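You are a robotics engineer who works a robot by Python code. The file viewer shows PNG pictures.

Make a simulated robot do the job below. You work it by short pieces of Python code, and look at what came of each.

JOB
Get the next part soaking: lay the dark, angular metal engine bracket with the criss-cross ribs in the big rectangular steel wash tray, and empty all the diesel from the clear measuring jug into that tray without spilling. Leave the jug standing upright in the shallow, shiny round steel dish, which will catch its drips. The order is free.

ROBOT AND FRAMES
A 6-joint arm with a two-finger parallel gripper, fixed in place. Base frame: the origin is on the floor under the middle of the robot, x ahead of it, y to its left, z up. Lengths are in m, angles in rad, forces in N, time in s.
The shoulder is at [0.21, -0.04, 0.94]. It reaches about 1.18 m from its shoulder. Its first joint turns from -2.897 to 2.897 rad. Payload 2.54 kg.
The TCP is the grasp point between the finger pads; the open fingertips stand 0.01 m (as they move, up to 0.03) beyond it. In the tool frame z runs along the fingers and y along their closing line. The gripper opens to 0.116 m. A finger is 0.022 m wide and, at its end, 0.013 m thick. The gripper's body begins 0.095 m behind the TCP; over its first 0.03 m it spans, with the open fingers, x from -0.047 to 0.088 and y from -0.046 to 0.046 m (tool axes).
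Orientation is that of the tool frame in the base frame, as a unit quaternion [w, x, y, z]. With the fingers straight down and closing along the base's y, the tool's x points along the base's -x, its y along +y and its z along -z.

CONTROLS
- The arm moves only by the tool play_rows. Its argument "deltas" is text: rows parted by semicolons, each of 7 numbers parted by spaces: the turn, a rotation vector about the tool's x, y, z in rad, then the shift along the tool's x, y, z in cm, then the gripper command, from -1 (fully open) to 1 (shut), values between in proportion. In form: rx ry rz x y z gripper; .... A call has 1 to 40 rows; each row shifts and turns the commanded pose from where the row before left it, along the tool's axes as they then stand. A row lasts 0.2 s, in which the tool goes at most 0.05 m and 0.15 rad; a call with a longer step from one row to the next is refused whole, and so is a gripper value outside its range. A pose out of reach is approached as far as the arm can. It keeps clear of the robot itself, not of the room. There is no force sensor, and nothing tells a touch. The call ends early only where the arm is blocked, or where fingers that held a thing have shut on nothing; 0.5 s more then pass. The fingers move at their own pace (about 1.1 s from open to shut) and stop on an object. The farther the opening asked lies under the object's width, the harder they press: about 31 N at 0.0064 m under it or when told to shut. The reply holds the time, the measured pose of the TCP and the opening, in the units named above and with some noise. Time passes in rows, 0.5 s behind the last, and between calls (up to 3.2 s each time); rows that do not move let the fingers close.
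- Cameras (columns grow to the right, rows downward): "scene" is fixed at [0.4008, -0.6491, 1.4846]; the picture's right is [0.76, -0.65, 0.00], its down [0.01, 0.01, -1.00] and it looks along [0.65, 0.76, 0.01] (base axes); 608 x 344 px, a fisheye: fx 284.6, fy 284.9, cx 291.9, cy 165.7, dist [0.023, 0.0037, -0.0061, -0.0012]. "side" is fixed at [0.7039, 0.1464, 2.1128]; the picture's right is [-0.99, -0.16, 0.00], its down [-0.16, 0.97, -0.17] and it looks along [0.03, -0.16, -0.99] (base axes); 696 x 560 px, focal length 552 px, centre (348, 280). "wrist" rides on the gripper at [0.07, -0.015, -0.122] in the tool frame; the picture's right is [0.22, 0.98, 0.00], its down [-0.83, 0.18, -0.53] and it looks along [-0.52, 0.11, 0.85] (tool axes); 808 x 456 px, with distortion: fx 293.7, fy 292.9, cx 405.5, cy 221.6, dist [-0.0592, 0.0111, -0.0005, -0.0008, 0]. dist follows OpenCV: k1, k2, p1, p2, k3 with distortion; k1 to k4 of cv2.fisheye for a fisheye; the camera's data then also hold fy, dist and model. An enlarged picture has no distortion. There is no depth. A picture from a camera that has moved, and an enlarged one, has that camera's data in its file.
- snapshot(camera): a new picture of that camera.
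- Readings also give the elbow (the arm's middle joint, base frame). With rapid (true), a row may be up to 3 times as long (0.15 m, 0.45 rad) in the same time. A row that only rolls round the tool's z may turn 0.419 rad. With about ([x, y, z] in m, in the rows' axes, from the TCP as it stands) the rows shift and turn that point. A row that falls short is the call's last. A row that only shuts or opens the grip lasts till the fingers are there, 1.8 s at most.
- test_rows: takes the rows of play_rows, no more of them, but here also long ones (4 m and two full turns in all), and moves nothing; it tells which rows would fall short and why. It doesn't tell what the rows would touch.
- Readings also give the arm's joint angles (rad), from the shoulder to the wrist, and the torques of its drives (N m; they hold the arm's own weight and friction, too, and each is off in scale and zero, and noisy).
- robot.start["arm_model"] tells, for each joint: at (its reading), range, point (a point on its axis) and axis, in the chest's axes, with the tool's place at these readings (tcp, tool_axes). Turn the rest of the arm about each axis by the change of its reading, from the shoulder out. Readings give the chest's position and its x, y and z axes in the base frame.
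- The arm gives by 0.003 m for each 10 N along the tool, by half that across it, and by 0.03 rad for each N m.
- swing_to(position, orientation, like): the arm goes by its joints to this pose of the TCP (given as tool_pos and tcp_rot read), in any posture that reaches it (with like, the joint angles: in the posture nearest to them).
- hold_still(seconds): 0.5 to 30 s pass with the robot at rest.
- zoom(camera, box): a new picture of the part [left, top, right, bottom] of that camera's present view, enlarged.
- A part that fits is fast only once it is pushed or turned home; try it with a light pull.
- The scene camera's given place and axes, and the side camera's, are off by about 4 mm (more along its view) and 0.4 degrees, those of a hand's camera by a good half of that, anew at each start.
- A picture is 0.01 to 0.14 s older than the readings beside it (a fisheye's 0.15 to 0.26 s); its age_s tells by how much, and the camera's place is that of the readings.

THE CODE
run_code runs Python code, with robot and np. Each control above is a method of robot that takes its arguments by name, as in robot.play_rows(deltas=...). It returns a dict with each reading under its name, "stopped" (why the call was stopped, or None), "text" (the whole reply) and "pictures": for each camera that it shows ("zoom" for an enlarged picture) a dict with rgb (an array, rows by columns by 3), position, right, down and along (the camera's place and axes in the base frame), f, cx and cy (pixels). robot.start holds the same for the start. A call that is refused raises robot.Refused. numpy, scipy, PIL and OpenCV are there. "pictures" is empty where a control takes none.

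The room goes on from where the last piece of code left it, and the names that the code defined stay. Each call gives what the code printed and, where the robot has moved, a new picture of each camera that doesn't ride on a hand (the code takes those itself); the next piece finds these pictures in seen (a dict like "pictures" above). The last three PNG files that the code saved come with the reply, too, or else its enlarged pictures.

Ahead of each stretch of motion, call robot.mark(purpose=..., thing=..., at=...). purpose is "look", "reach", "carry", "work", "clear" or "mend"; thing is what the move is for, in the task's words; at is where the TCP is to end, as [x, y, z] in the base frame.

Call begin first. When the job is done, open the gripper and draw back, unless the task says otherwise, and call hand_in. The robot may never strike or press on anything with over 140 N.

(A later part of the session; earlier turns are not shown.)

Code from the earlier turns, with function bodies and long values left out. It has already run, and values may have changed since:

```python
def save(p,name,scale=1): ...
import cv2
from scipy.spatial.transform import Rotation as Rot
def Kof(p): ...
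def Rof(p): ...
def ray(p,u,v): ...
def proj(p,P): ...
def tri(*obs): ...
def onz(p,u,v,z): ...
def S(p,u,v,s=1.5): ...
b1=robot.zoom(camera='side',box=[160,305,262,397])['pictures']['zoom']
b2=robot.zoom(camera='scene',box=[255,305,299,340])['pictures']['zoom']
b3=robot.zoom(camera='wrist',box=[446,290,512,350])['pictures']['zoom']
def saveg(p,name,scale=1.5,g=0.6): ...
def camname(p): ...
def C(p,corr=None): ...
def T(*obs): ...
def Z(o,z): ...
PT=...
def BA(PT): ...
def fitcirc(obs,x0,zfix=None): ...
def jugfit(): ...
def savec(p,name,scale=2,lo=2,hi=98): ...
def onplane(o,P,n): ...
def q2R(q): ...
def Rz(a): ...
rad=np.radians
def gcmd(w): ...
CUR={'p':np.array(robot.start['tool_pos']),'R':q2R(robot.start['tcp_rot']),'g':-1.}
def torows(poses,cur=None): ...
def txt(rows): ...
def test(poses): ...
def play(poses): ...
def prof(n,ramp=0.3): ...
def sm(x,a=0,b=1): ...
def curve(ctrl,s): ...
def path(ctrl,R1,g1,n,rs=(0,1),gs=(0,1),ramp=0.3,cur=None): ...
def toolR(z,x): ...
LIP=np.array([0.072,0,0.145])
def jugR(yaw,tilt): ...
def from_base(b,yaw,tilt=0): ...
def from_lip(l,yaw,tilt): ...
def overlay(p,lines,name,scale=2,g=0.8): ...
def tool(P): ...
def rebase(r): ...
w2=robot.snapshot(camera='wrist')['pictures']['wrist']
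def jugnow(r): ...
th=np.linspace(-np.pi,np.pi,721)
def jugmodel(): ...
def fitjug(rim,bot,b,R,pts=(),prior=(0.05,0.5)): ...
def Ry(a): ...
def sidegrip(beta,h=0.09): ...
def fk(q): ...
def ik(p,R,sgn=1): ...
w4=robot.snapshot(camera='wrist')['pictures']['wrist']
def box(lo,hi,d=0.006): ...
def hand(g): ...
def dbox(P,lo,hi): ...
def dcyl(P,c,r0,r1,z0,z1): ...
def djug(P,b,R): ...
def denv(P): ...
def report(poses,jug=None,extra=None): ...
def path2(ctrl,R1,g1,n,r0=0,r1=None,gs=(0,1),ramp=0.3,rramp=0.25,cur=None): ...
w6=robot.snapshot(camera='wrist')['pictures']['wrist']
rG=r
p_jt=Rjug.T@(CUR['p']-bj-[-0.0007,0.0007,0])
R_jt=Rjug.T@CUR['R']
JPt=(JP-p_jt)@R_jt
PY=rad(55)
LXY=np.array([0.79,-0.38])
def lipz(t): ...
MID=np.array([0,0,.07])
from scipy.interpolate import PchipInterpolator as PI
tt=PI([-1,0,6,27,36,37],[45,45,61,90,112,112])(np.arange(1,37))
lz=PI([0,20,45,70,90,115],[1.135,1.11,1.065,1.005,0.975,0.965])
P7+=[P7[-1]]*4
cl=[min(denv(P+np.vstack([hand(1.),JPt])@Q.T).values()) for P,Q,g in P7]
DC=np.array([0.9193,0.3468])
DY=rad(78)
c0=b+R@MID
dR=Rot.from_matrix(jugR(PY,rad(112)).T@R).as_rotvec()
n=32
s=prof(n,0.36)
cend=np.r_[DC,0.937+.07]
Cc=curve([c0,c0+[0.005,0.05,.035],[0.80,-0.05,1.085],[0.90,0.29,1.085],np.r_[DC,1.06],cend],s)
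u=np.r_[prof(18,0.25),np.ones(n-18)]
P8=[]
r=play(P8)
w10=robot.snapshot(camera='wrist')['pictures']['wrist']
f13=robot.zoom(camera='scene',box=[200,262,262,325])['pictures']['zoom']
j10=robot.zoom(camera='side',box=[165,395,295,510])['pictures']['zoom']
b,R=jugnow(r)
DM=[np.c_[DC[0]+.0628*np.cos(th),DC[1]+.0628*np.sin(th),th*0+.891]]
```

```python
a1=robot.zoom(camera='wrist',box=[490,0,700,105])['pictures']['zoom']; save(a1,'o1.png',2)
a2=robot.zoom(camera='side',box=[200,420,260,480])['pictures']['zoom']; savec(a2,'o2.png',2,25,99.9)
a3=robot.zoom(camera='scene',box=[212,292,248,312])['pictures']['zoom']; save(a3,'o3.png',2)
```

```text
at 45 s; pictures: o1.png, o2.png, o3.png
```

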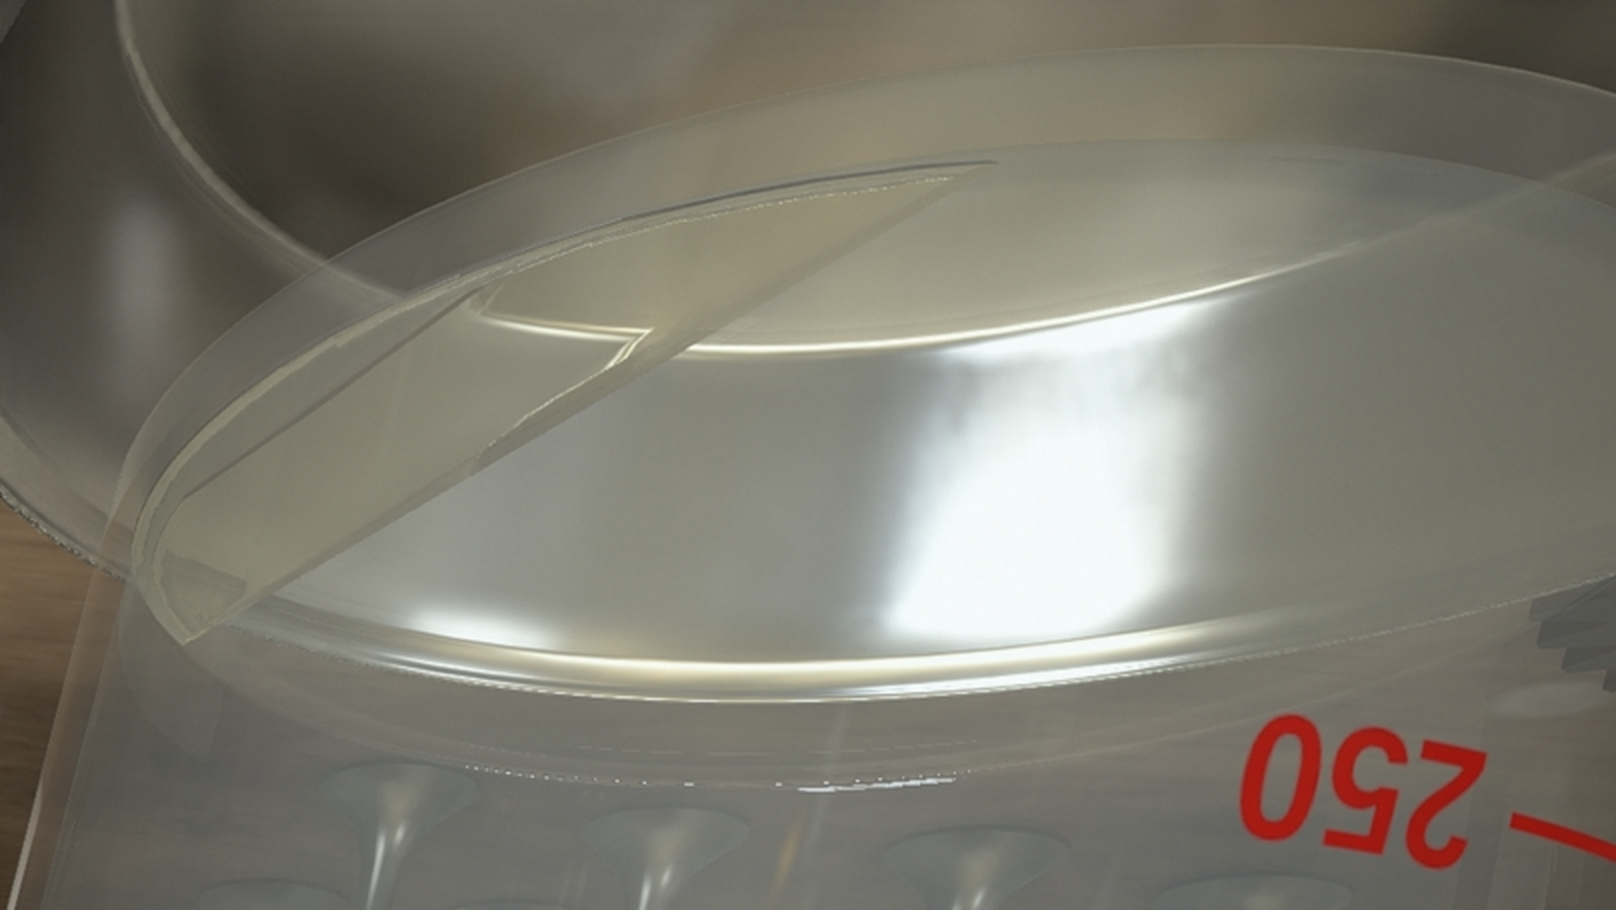

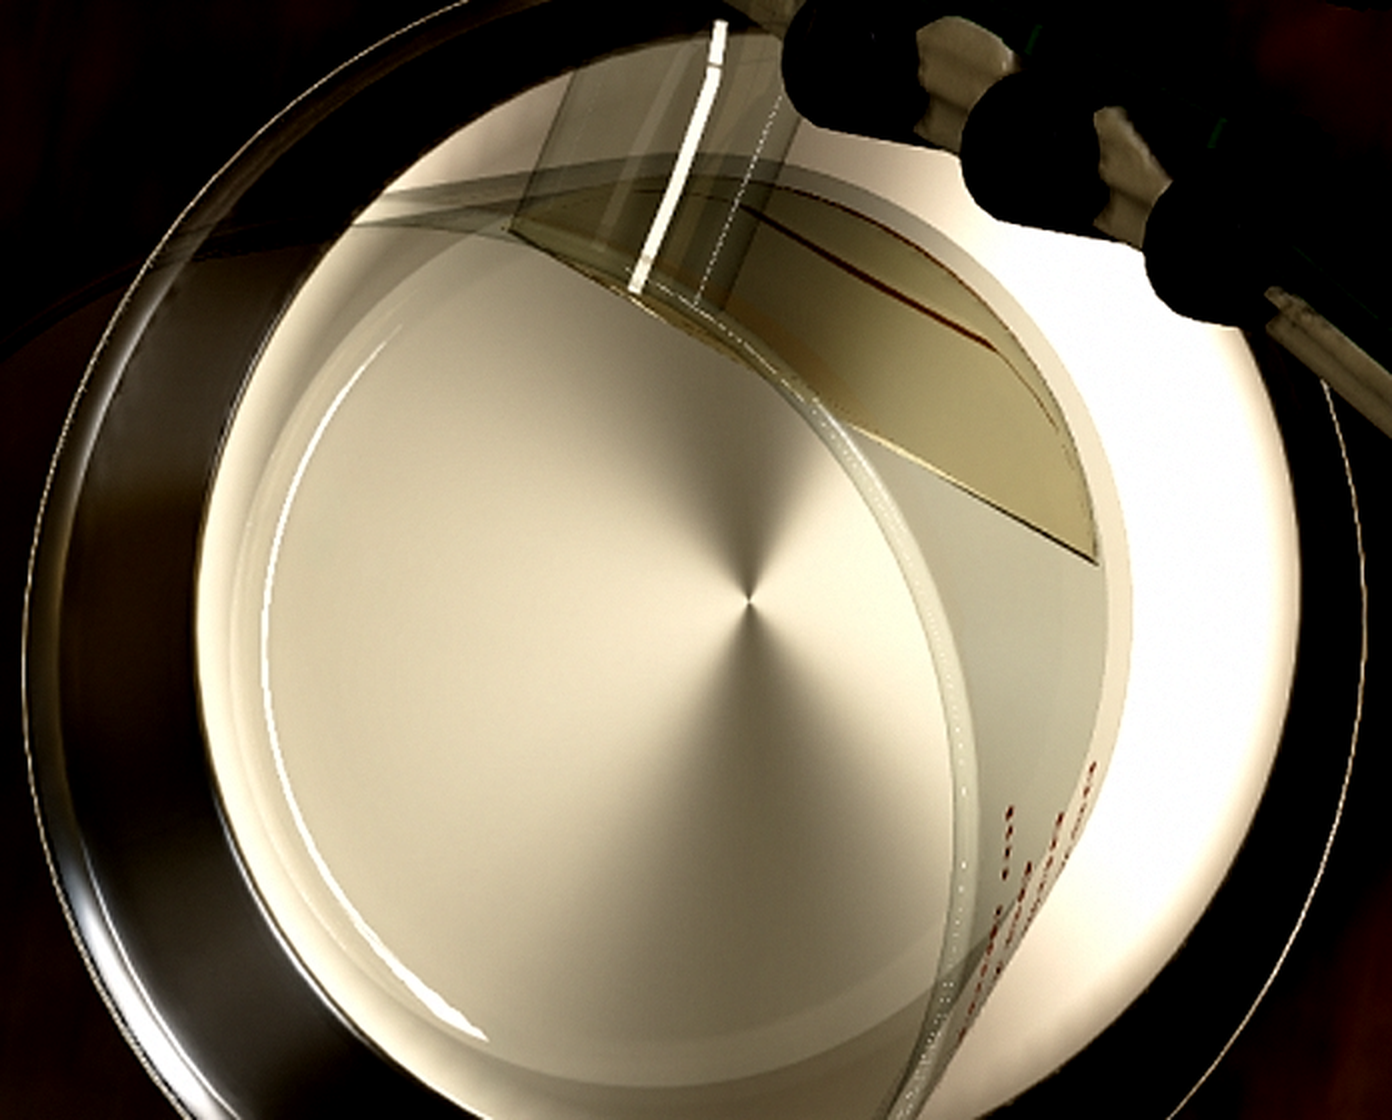

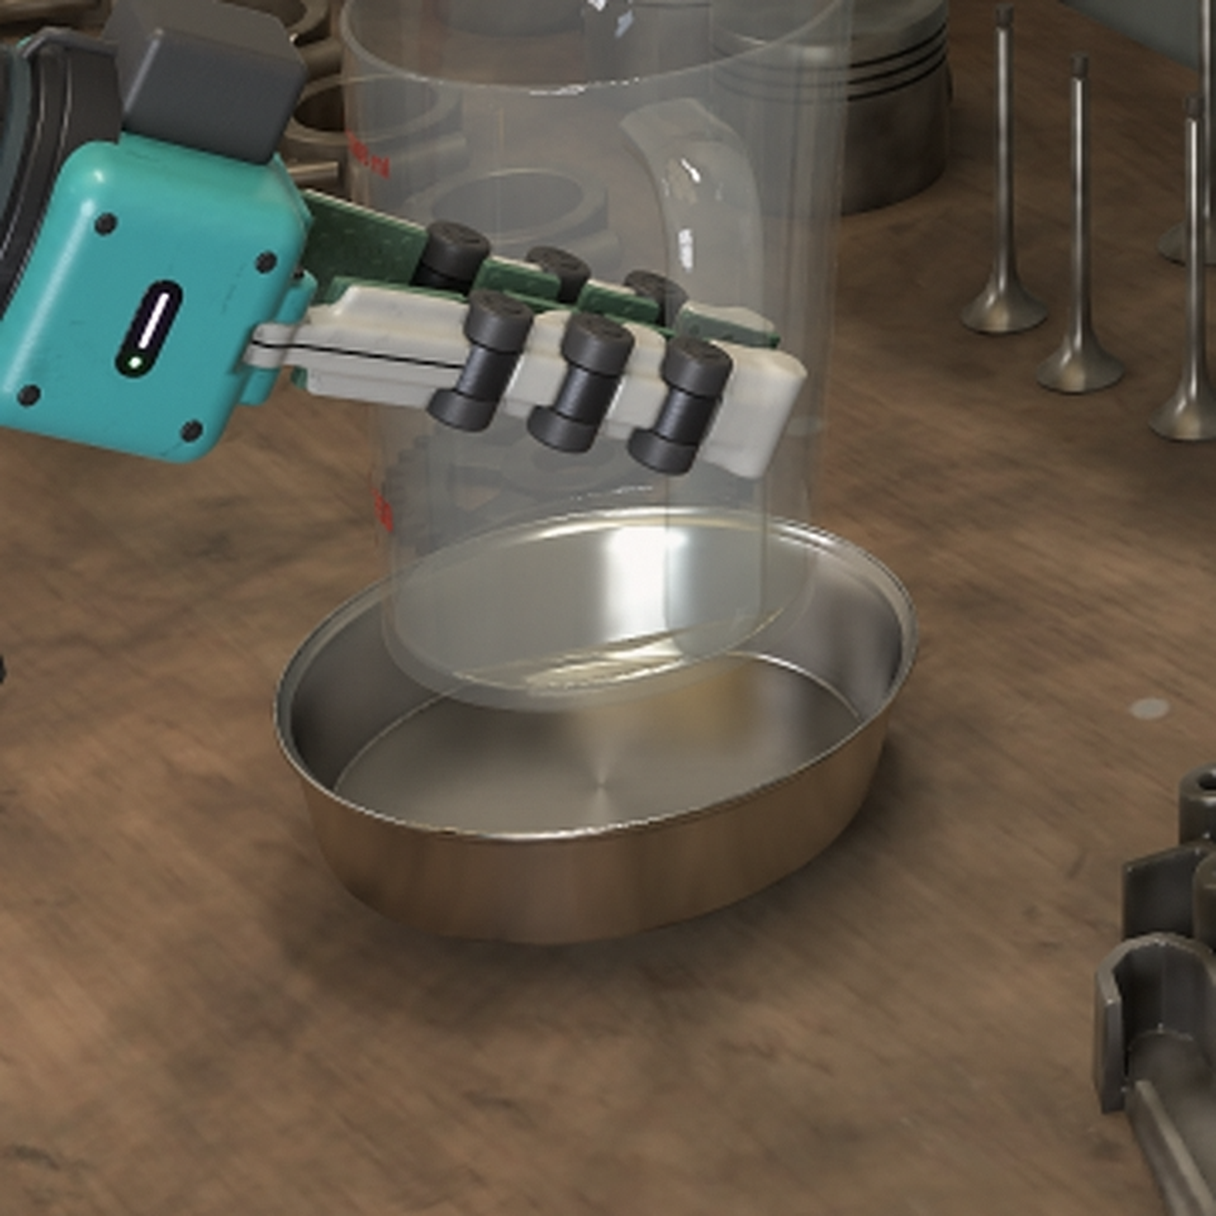

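```python
rebase(r); b,R=jugnow(r)
pt,Rt=from_base([0.9198,0.3475,0.8905],DY,rad(0.3))
robot.mark(purpose='carry',thing='clear measuring jug',at=[float(v) for v in pt])
r=play(path([pt],Rt,1.,7,ramp=0.5))
b,R=jugnow(r); print(b,R[:,2])
w11=robot.snapshot(camera='wrist')['pictures']['wrist']; save(w11,'o1.png',2)
a1=robot.zoom(camera='wrist',box=[490,0,700,105])['pictures']['zoom']; save(a1,'o2.png',2)
a3=robot.zoom(camera='scene',box=[212,292,248,312])['pictures']['zoom']; save(a3,'o3.png',2)
```

```text
clock: 46.9
tool_pos: [0.8852, 0.2545, 0.989]
tcp_rot: [0.537, 0.097, 0.837, -0.038]
finger_gap: 0.0095
joint angles: [-0.635, 0.384, 0.0, 2.285, -1.007, 0.902, 1.244]
joint torques: [-0.9, -25.92, 0.07, -13.21, -1.4, -0.74, 0.15]
elbow: [0.3466, 0.0569, 1.3542]
joints allow a turn about the tool's z of: [1.745, -4.189]
chest position: [0.2105, 0.0004, 0.9388]
chest axes: [[1.0, 0.0, -0.0009], [0.0, 1.0, -0.0007], [0.0009, 0.0007, 1.0]]
stopped None pos err [-0.0011 -0.      0.0004] rot err [0.0049 0.0016 0.0055]
[0.918  0.3481 0.8914] [0.0026 0.0003 1.    ]
at 47 s; pictures: scene, side, o1.png, o2.png, o3.png
```

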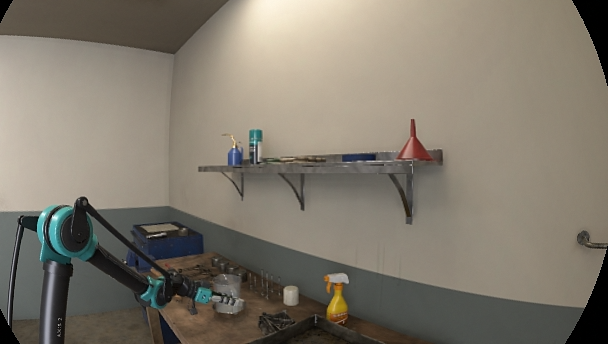

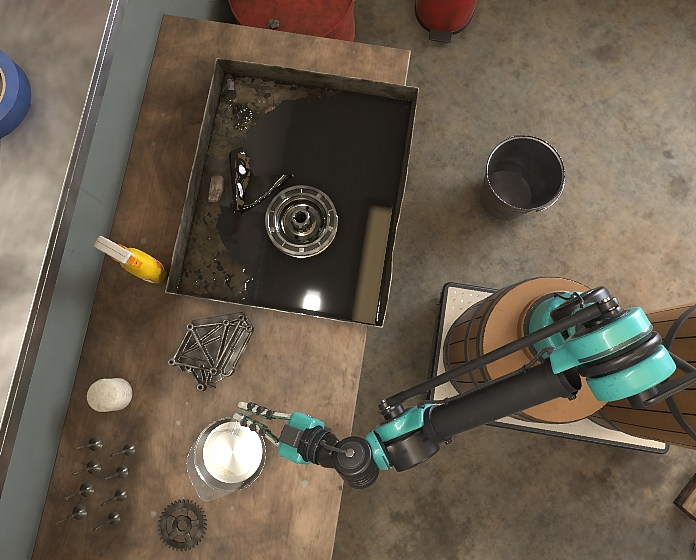

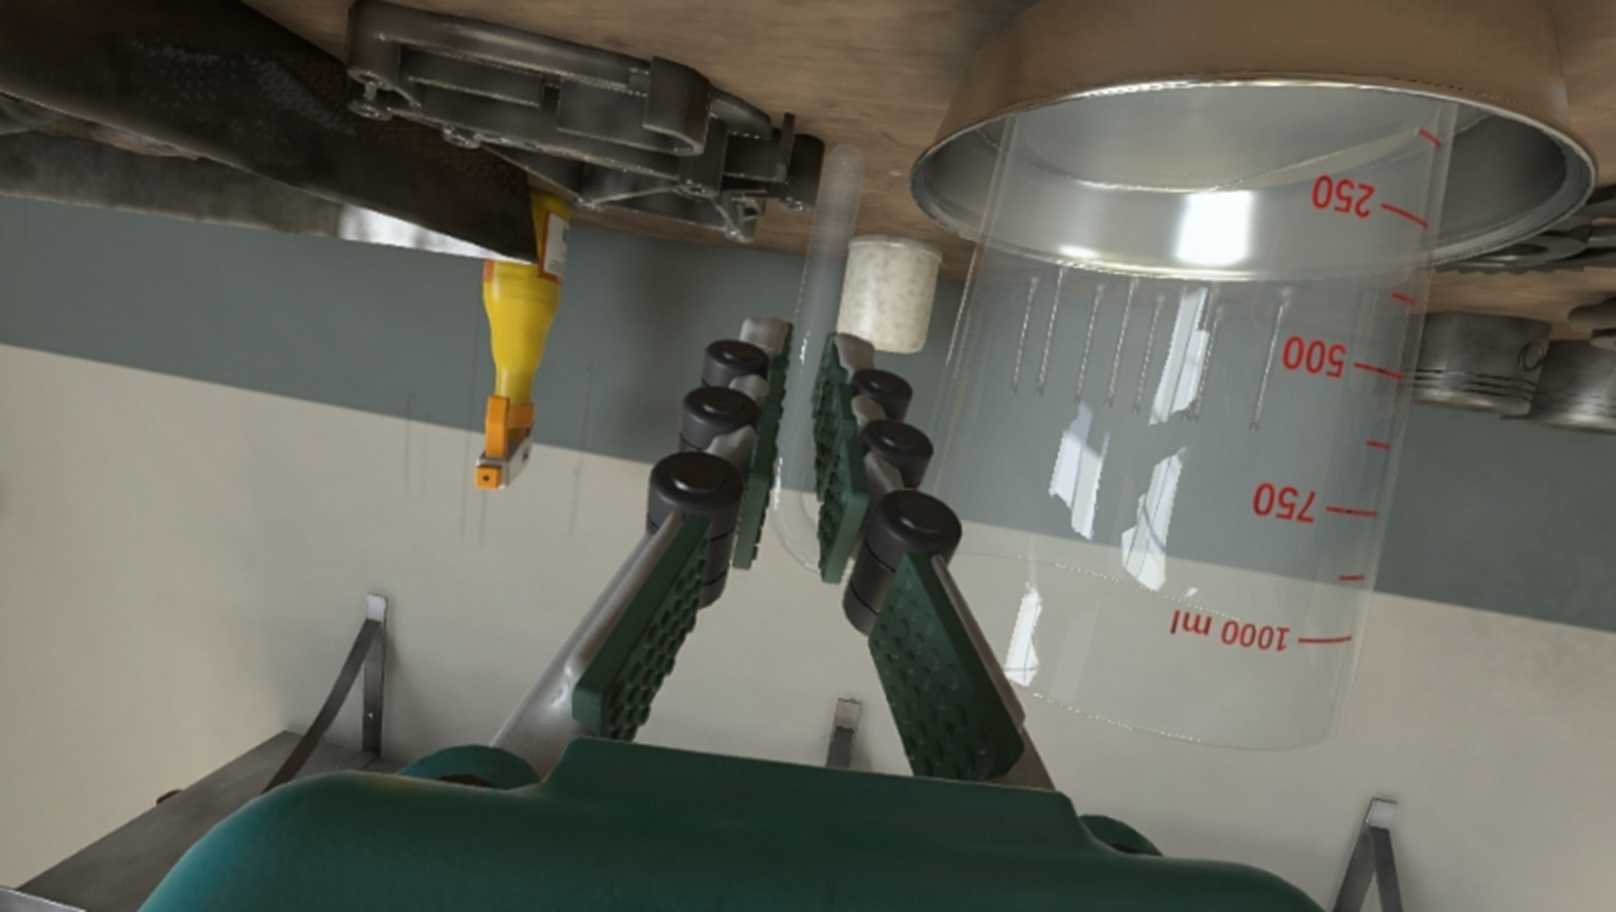

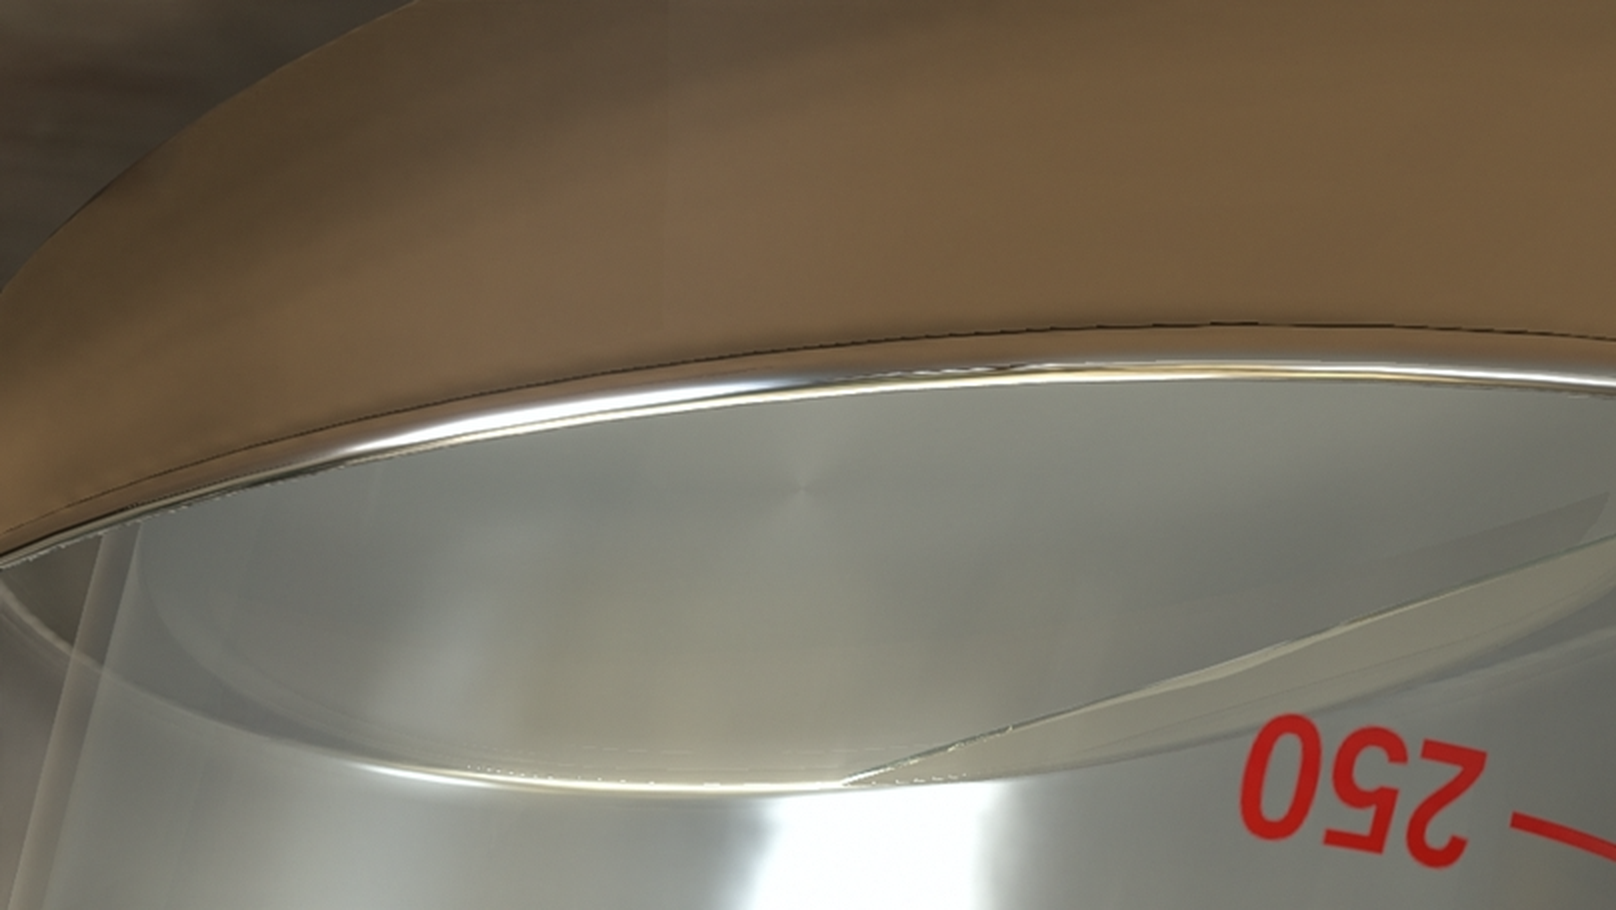

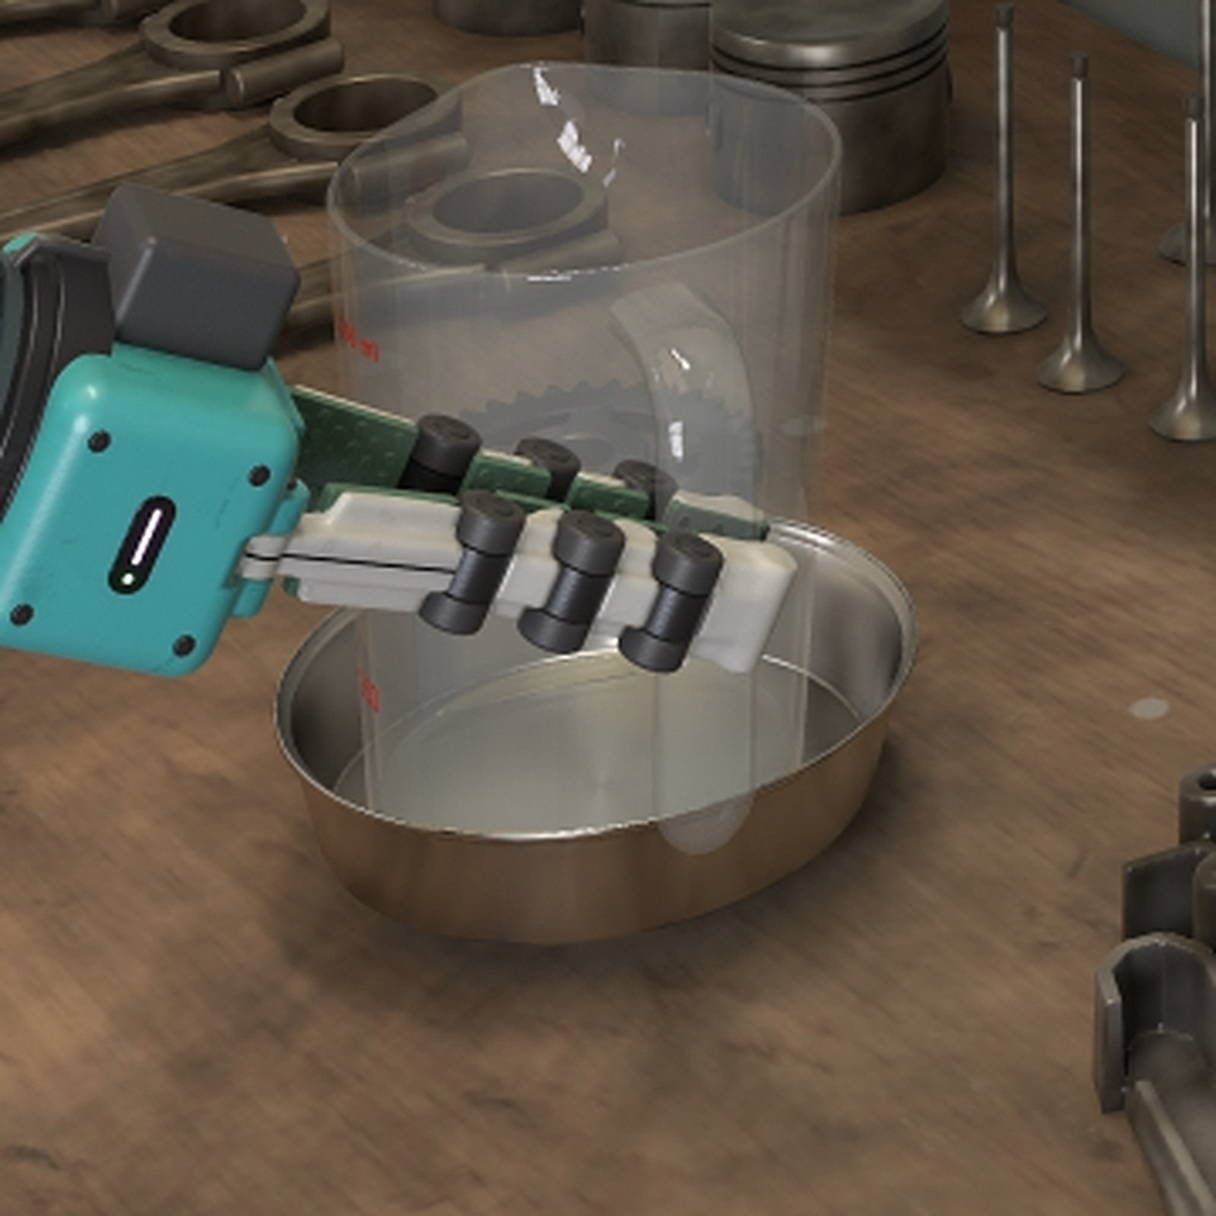

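```python
o,d=ray(C(a1),*S(a1,800,489,2)[1:]); nn=np.r_[d[:2],0]/np.linalg.norm(d[:2])
Pd=onplane(S(a1,800,489,2),np.r_[DC,0.89],nn); print('dish floor by wrist',Pd,'in jug',R.T@(Pd-b))
print(T(S(a1,800,489,2),S(j10,722,557,2),S(f13,604,886,2)))
# jug base as the wrist camera saw it when standing on the bench
bG,RG=jugnow(rG)
overlay(w6,[bG+l@RG.T for l in jugmodel()[:2]],'o1.png')
```

```text
dish floor by wrist [0.9205 0.344  0.8904] in jug [-0.0035 -0.0033 -0.0009]
(array([0.919 , 0.3452, 0.8912]), [0.0017, 0.0012, 0.0008])
at 47 s; pictures: o1.png
```

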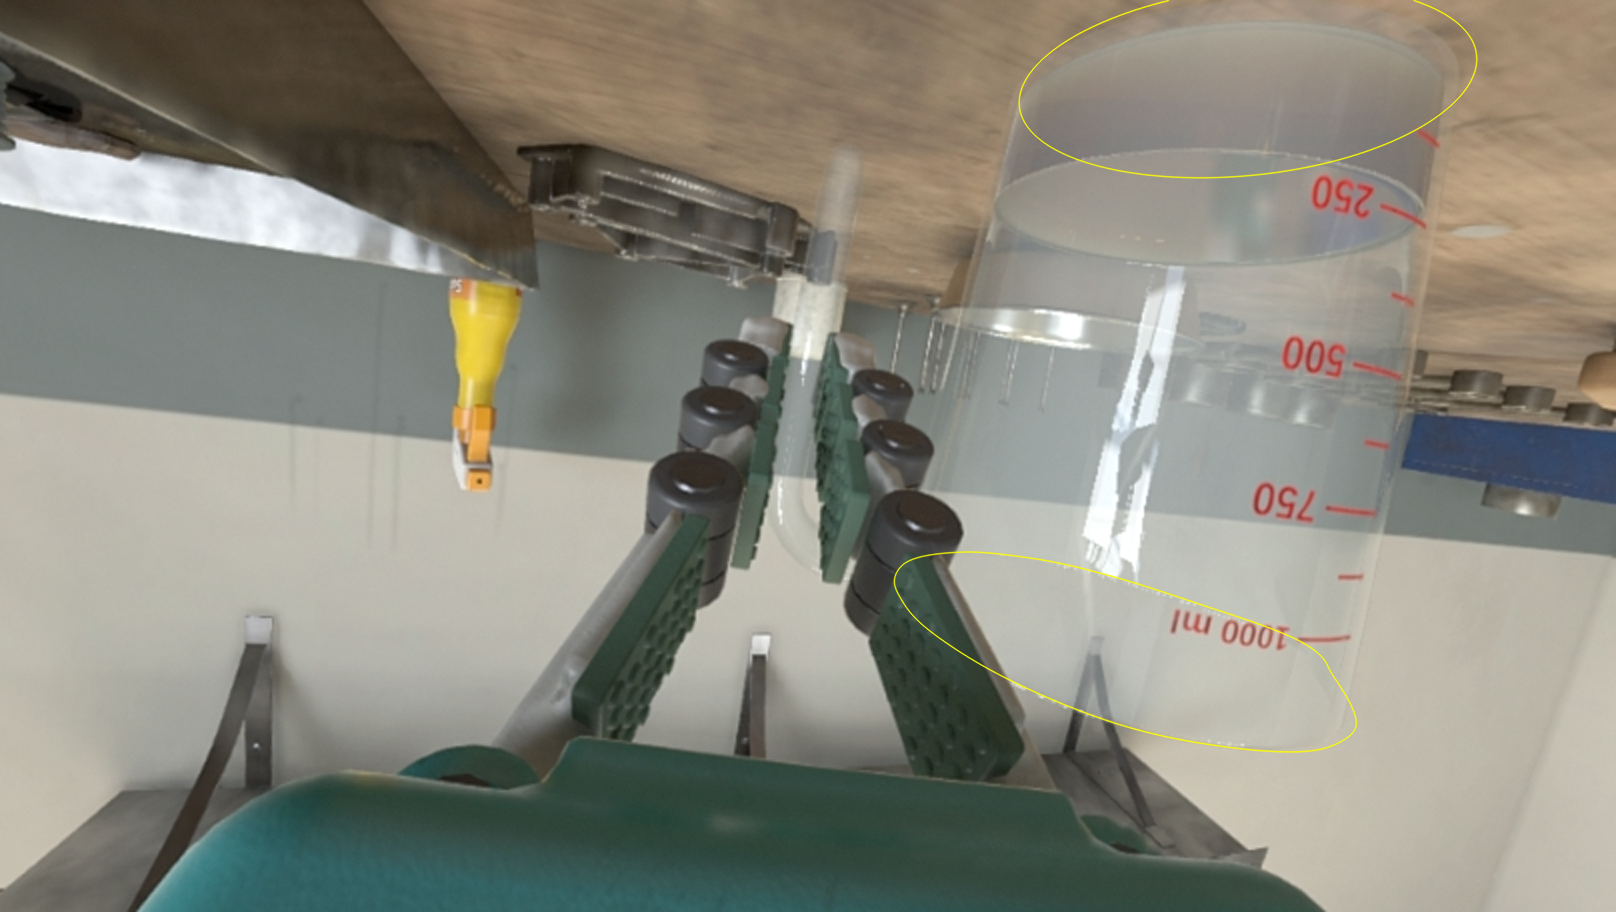

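```python
rebase(r); pt=CUR['p']-[0,0,0.0025]
robot.mark(purpose='carry',thing='clear measuring jug',at=[float(v) for v in pt])
r=play(path([pt],CUR['R'],1.,2,ramp=0.5))
bD,RD=jugnow(r); print(bD)
out=CUR['p']-CUR['R'][:,2]*0.055
robot.mark(purpose='clear',thing='clear measuring jug',at=[float(v) for v in out])
go=gcmd(0.024); c2=dict(CUR,g=go)
r=play([(CUR['p'],CUR['R'],go)]+path([out],CUR['R'],go,6,ramp=0.45,cur=c2))
w12=robot.snapshot(camera='wrist')['pictures']['wrist']; save(w12,'o1.png',2)
a3=robot.zoom(camera='scene',box=[212,292,248,312])['pictures']['zoom']; save(a3,'o2.png',2)
j11=robot.zoom(camera='side',box=[165,395,295,510])['pictures']['zoom']; save(j11,'o3.png',2)
```

```text
clock: 47.5
tool_pos: [0.8847, 0.2544, 0.9898]
tcp_rot: [0.538, 0.1, 0.836, -0.034]
finger_gap: 0.0095
joint angles: [-0.634, 0.384, 0.0, 2.29, -1.007, 0.897, 1.251]
joint torques: [-1.73, -23.76, 0.4, -10.86, 0.06, -0.32, -0.14]
elbow: [0.3491, 0.0585, 1.3521]
joints allow a turn about the tool's z of: [1.745, -4.189]
chest position: [0.2102, 0.0, 0.9389]
chest axes: [[1.0, 0.0, -0.0006], [0.0, 1.0, -0.0004], [0.0006, 0.0004, 1.0]]
stopped None pos err [-0.0005 -0.0001  0.0033] rot err [ 0.0097 -0.0038 -0.0008]
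[0.9179 0.3489 0.8932]
clock: 49.6
tool_pos: [0.8359, 0.2659, 1.0093]
tcp_rot: [0.537, 0.097, 0.837, -0.037]
finger_gap: 0.0237
joint angles: [-0.703, 0.297, 0.0, 2.262, -1.031, 0.962, 1.288]
joint torques: [-0.81, -22.37, 0.33, -13.23, -1.34, -0.42, -0.07]
elbow: [0.3091, 0.0441, 1.3637]
joints allow a turn about the tool's z of: [1.571, -4.189]
chest position: [0.2104, 0.0003, 0.9388]
chest axes: [[1.0, 0.0, -0.0008], [0.0, 1.0, -0.0006], [0.0008, 0.0006, 1.0]]
stopped None pos err [-0.0003  0.0022 -0.0003] rot err [ 0.0017 -0.0002  0.0011]
at 50 s; pictures: scene, side, o1.png, o2.png, o3.png
```

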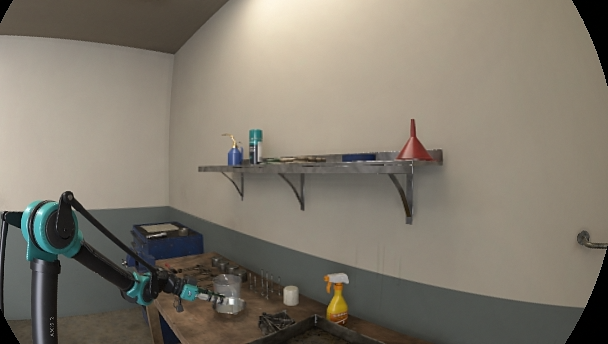

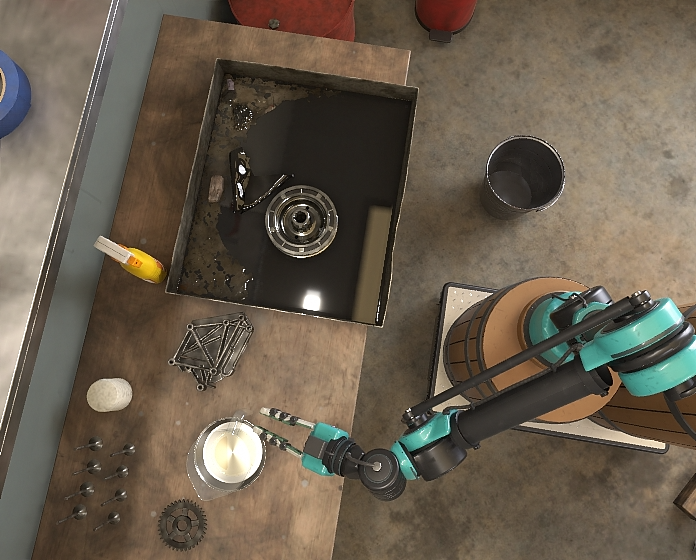

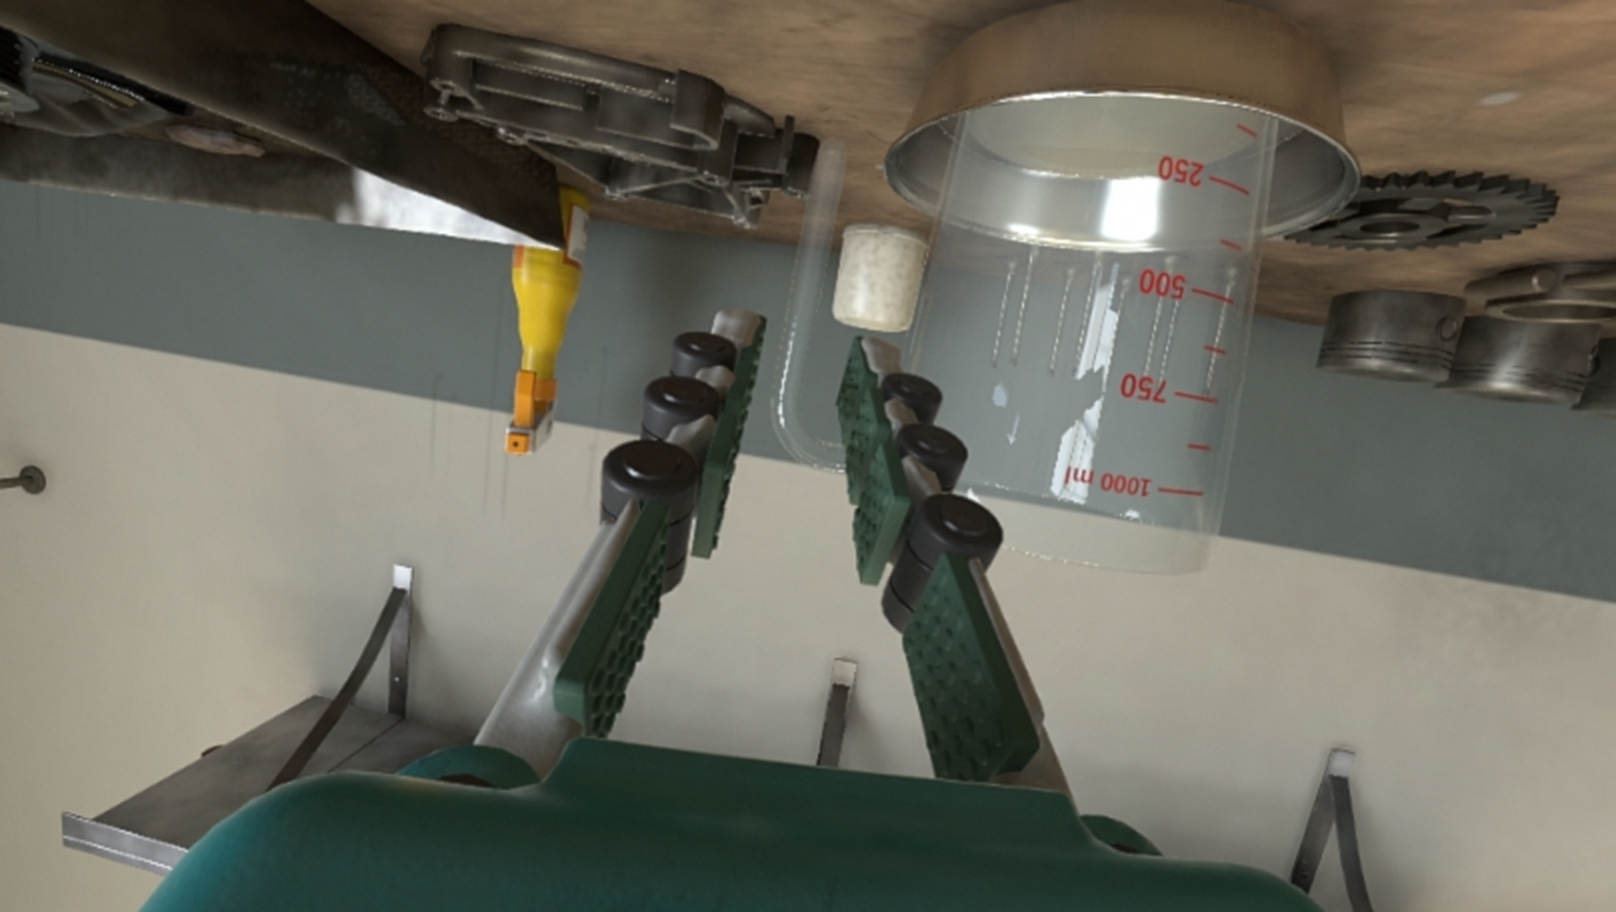

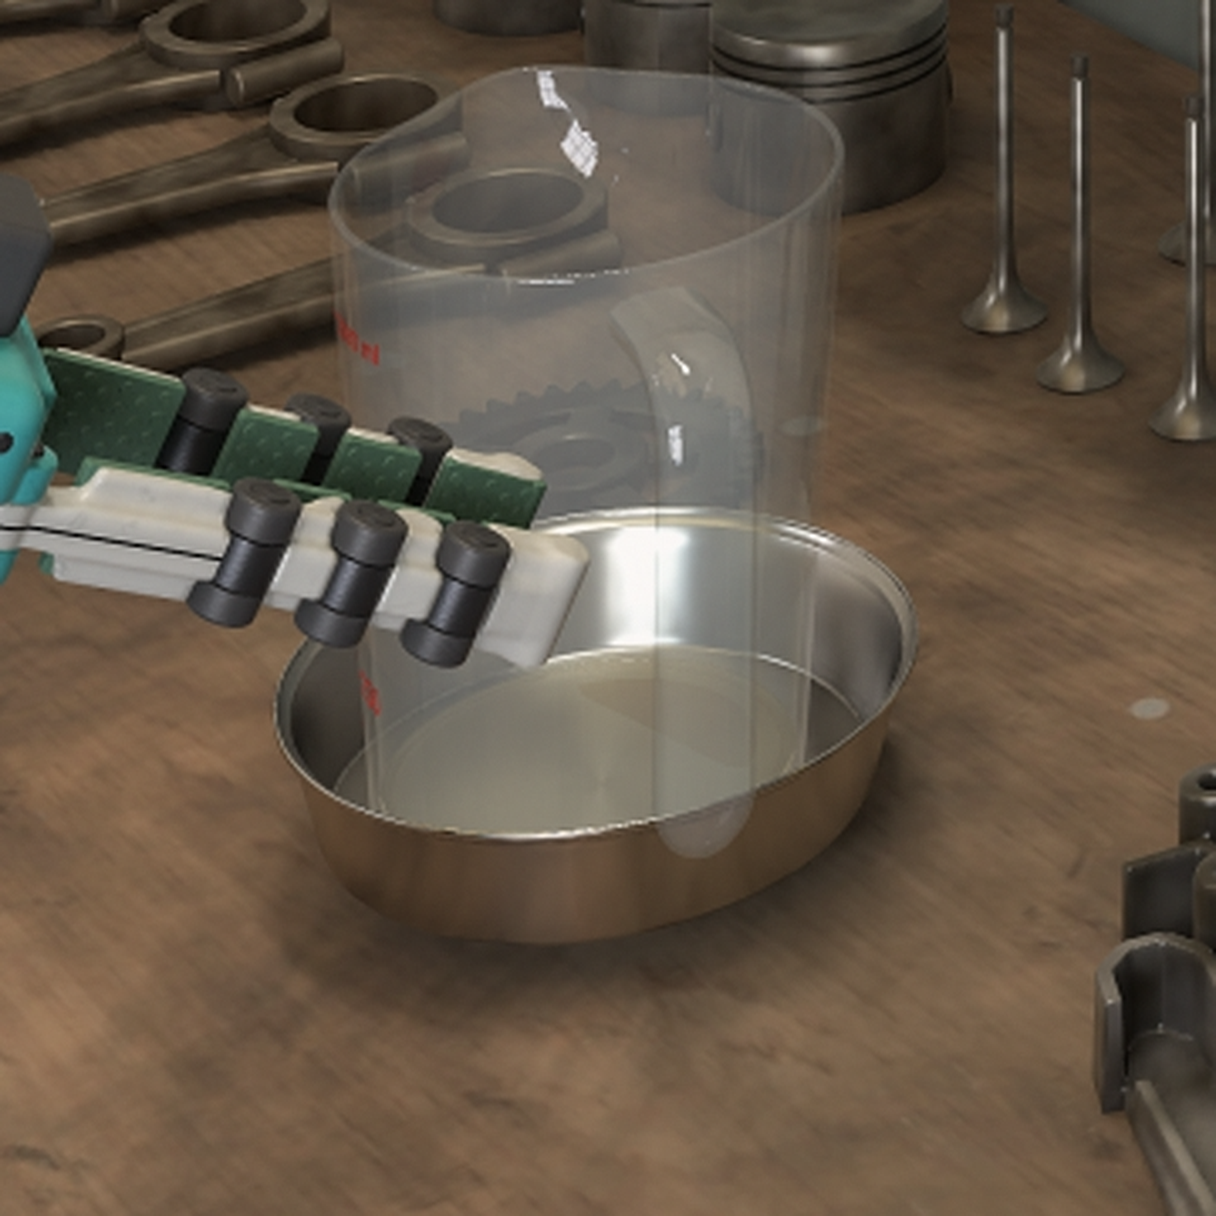

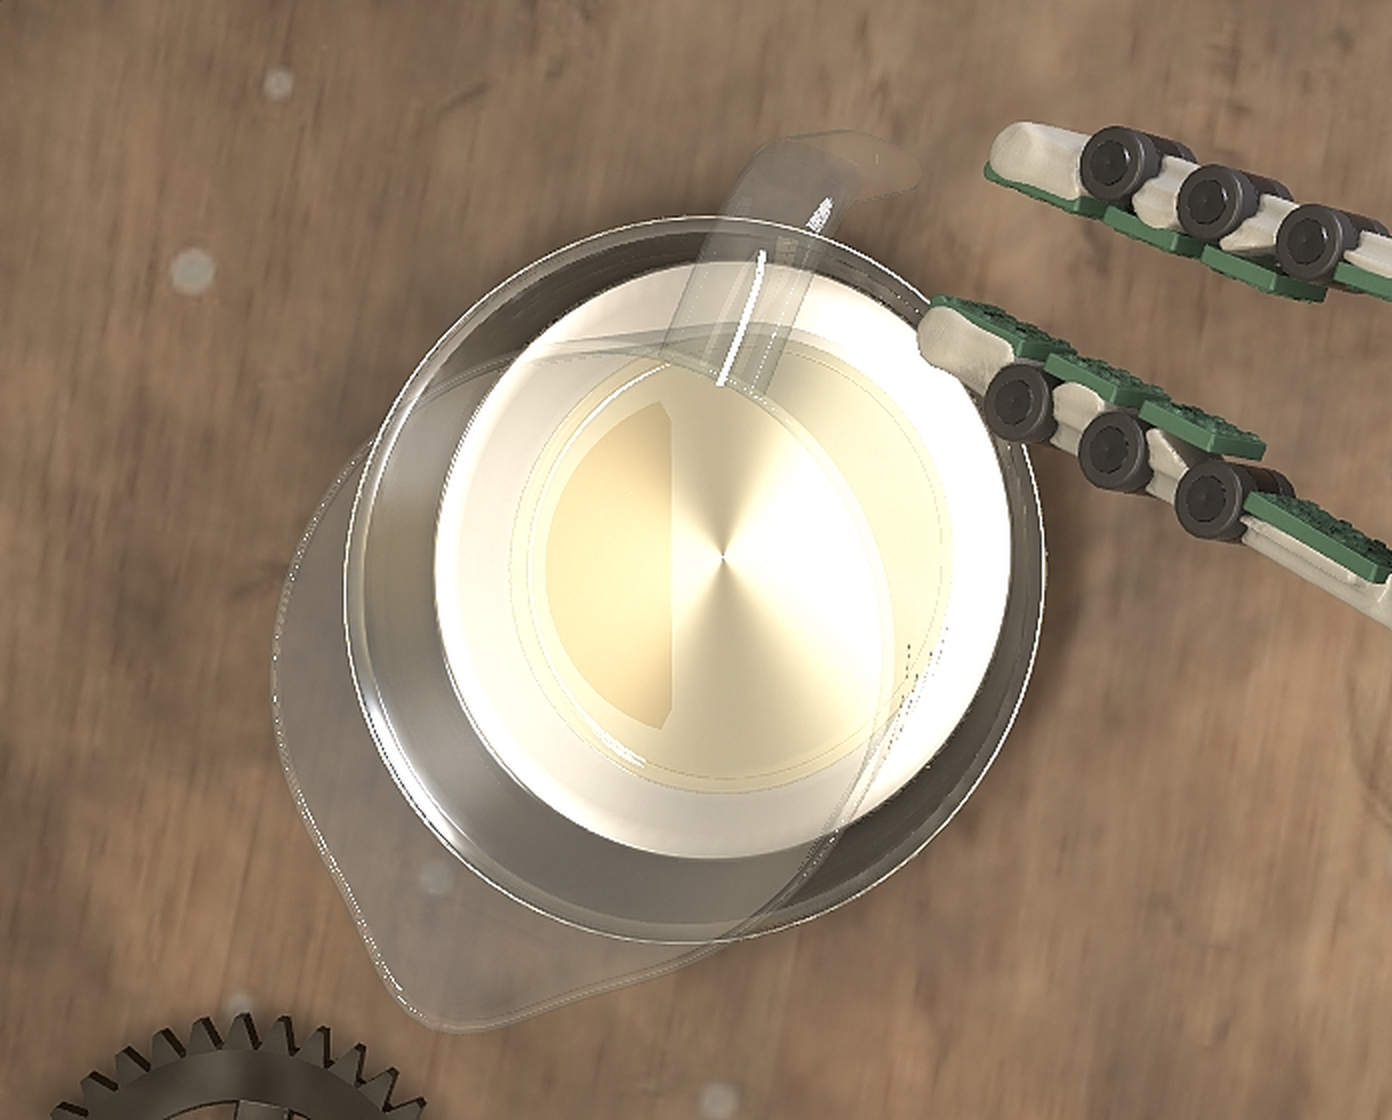

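```python
rebase(r); bD=np.array([0.918,0.3465,0.891]); RD=jugR(DY,0)
for n,a in {'B1':(1330,548),'B2':(1253,614),'B3':(1394,684),'B4':(1262,804),'B5':(1108,795)}.items(): PT[n].append(S(w2,*a,2))
for n,a in {'B1':(1368,458),'B2':(1292,525),'B3':(1433,604),'B4':(1297,734),'B5':(1140,722)}.items(): PT[n].append(S(w4,*a,2))
XB={n:T(*PT[n]) for n in PT if n[0]=='B'}; print(XB); XB={n:v[0] for n,v in XB.items()}
eR=XB['B4']-XB['B2']; eR[2]=0; eR/=np.linalg.norm(eR); nR=np.array([-eR[1],eR[0],0])
def rc(P): d=P-XB['B2']; return np.array([d@eR,d@nR,P[2]])
for o in (S(b2,620,629,2),S(b3,720,464,2)): print('rib foot',rc(onplane(o,XB['B2']-nR*0.003,nR)))
for o in (S(b2,620,513,2),S(b3,760,575,2)): print('rib top',rc(onplane(o,XB['B2'],nR)))
poly=np.array([Z(S(b1,*a,2),0.882) for a in [(465,188),(1095,82),(1215,290),(1140,500),(960,850),(745,950),(600,920),(470,800),(340,812),(265,700)]])
M=cv2.moments((poly[:,:2]*1000).astype(np.float32)); parts=[(M['m00']*1e-6*0.004,np.array([M['m10'],M['m01']])/M['m00']/1000)]
for a,b_ in ['23','24','34','45','25','27','57','56','67']: parts.append((np.linalg.norm(XB['B'+a]-XB['B'+b_])*.0045*((XB['B'+a][2]+XB['B'+b_][2])/2-.885),(XB['B'+a]+XB['B'+b_])[:2]/2))
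for n in XB: parts.append((1.7e-4*.028,XB[n][:2]))
for a,b_,h in [((335,595),(808,376),.012),((425,525),(800,250),.01),((955,500),(1065,290),.012),((936,552),(820,790),.02),((820,820),(970,800),.025),((975,730),(1180,340),.01),((440,810),(540,960),.02),((665,820),(640,960),.02),((640,965),(740,1005),.02),((555,745),(598,920),.015),((285,740),(440,810),.02)]:
    A_,B_=Z(S(b1,*a,2),.895),Z(S(b1,*b_,2),.895); parts.append((np.linalg.norm(A_-B_)*.0035*h,(A_+B_)[:2]/2))
V=sum(p[0] for p in parts); com=np.r_[sum(p[0]*p[1] for p in parts)/V,.89]; print('vol cc',V*1e6,'com',com,rc(com))
print('low rib',rc(Z(S(b1,588,472,2),.897)),rc(Z(S(b1,808,376,2),.895)),rc(Z(S(b1,335,595,2),.897)),{n:rc(XB[n]) for n in XB})
Rb=toolR([0,0,-1],-eR); gb=XB['B2']+eR*0.047; gb[2]=0.891+0.030; preb=gb+[0,0,0.045]
P9=path2([[0.82,0.205,1.045],[0.90,0.125,1.075],preb+[0,0,.07],preb],Rb,gcmd(0.021),17,ramp=0.3,rramp=0.3)
test(P9+[(gb,Rb,gcmd(0.021))]); report(P9+[(gb,Rb,gcmd(0.021))],(bD,RD))
```

```text
{'B1': (array([1.0113, 0.2243, 0.9087]), [0.0005, 0.0008, 0.0004, 0.0008, 0.0004, 0.0022]), 'B2': (array([0.9895, 0.1857, 0.9131]), [0.0004, 0.0006, 0.0007, 0.0007, 0.0004, 0.0023]), 'B3': (array([1.0825, 0.1809, 0.9121]), [0.0002, 0.0007, 0.0005, 0.0008, 0.0009, 0.0021]), 'B4': (array([1.0598, 0.1005, 0.91  ]), [0.0005, 0.0006, 0.0003, 0.001, 0.0003, 0.002]), 'B5': (array([0.9843, 0.0784, 0.9052]), [0.0006, 0.0007, 0.0005, 0.0016]), 'B7': (array([0.9534, 0.0623, 0.9066]), [0.0004, 0.0004]), 'B6': (array([0.9329, 0.0828, 0.9027]), [0.0003, 0.0003])}
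rib foot [ 0.0472 -0.003   0.8837]
rib foot [ 0.0525 -0.003   0.8846]
rib top [ 0.0466 -0.      0.9073]
rib top [ 0.0505 -0.      0.9083]
vol cc 211.70791318543186 com [1.0041 0.1342 0.89  ] [ 0.0491 -0.0215  0.89  ]
low rib [ 0.0666 -0.0042  0.897 ] [ 0.0621 -0.0461  0.895 ] [0.0701 0.0452 0.897 ] {'B1': array([-0.0159,  0.0414,  0.9087]), 'B2': array([0.    , 0.    , 0.9131]), 'B3': array([0.0629, 0.0686, 0.9121]), 'B4': array([0.1105, 0.    , 0.91  ]), 'B5': array([ 0.0794, -0.0723,  0.9052]), 'B7': array([ 0.0722, -0.1064,  0.9066]), 'B6': array([ 0.0433, -0.1092,  0.9027])}
18 rows, max step cm 4.5 rad 0.109 every row is in reach
[0.8357 0.2652 1.0097] q [-0.7   0.29  2.26 -1.03  0.96  1.29] {'table': 0.091, 'tray': 0.199, 'pulley': 0.322, 'dish': 0.068} [0.02  0.021]
[0.8346 0.2605 1.0125] q [-0.7   0.28  2.24 -1.01  0.97  1.28] {'table': 0.096, 'tray': 0.195, 'pulley': 0.318, 'dish': 0.071} [0.025 0.021]
[0.8328 0.2491 1.0189] q [-0.68  0.25  2.2  -0.96  0.98  1.27] {'table': 0.109, 'tray': 0.186, 'pulley': 0.308, 'dish': 0.079} [0.034 0.019]
[0.8328 0.2306 1.029 ] q [-0.65  0.21  2.13 -0.87  1.    1.24] {'table': 0.123, 'tray': 0.173, 'pulley': 0.292, 'dish': 0.093} [0.048 0.017]
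[0.8386 0.2078 1.0403] q [-0.59  0.19  2.06 -0.77  1.03  1.21] {'table': 0.132, 'tray': 0.156, 'pulley': 0.272, 'dish': 0.111} [0.066 0.031]
[0.852  0.1861 1.0497] q [-0.53  0.19  1.98 -0.66  1.05  1.16] {'table': 0.14, 'tray': 0.142, 'pulley': 0.253, 'dish': 0.126} [0.08  0.041]
[0.8719 0.1684 1.0556] q [-0.47  0.22  1.91 -0.56  1.09  1.11] {'table': 0.144, 'tray': 0.131, 'pulley': 0.239, 'dish': 0.138} [0.09  0.052]
[0.8959 0.1558 1.0579] q [-0.42  0.28  1.85 -0.46  1.14  1.08] {'table': 0.146, 'tray': 0.124, 'pulley': 0.23, 'dish': 0.146} [0.098 0.061]
[0.9221 0.1483 1.0569] q [-0.37  0.36  1.79 -0.38  1.19  1.06] {'table': 0.144, 'tray': 0.118, 'pulley': 0.227, 'dish': 0.15} [0.105 0.072]
[0.9487 0.145  1.0521] q [-0.34  0.45  1.74 -0.3   1.26  1.05] {'table': 0.139, 'tray': 0.111, 'pulley': 0.228, 'dish': 0.152} [0.111 0.085]
[0.9742 0.1447 1.0426] q [-0.31  0.55  1.68 -0.23  1.32  1.05] {'table': 0.13, 'tray': 0.104, 'pulley': 0.232, 'dish': 0.151} [0.108 0.094]
[0.9963 0.1462 1.0268] q [-0.28  0.65  1.64 -0.16  1.39  1.06] {'table': 0.115, 'tray': 0.095, 'pulley': 0.236, 'dish': 0.147} [0.1   0.088]
[1.0113 0.1481 1.0055] q [-0.26  0.74  1.62 -0.1   1.46  1.07] {'table': 0.095, 'tray': 0.088, 'pulley': 0.239, 'dish': 0.141} [0.091 0.081]
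[1.0177 0.1492 0.9855] q [-0.24  0.81  1.61 -0.05  1.52  1.09] {'table': 0.076, 'tray': 0.083, 'pulley': 0.24, 'dish': 0.136} [0.084 0.075]
[1.0192 0.1495 0.9724] q [-0.23  0.84  1.62 -0.02  1.55  1.1 ] {'table': 0.064, 'tray': 0.08, 'pulley': 0.24, 'dish': 0.133} [0.082 0.072]
[1.0194 0.1495 0.9668] q [-0.23  0.85  1.62 -0.    1.57  1.11] {'table': 0.058, 'tray': 0.079, 'pulley': 0.24, 'dish': 0.132} [0.081 0.071]
[1.0194 0.1495 0.966 ] q [-0.23  0.86  1.62 -0.    1.57  1.11] {'table': 0.058, 'tray': 0.079, 'pulley': 0.239, 'dish': 0.131} [0.08 0.07]
[1.0194 0.1495 0.921 ] q [-0.23  0.87  1.72  0.    1.57  1.11] {'table': 0.013, 'tray': 0.077, 'pulley': 0.227, 'dish': 0.125} [0.069 0.051]
at 50 s; pictures: scene, side
```

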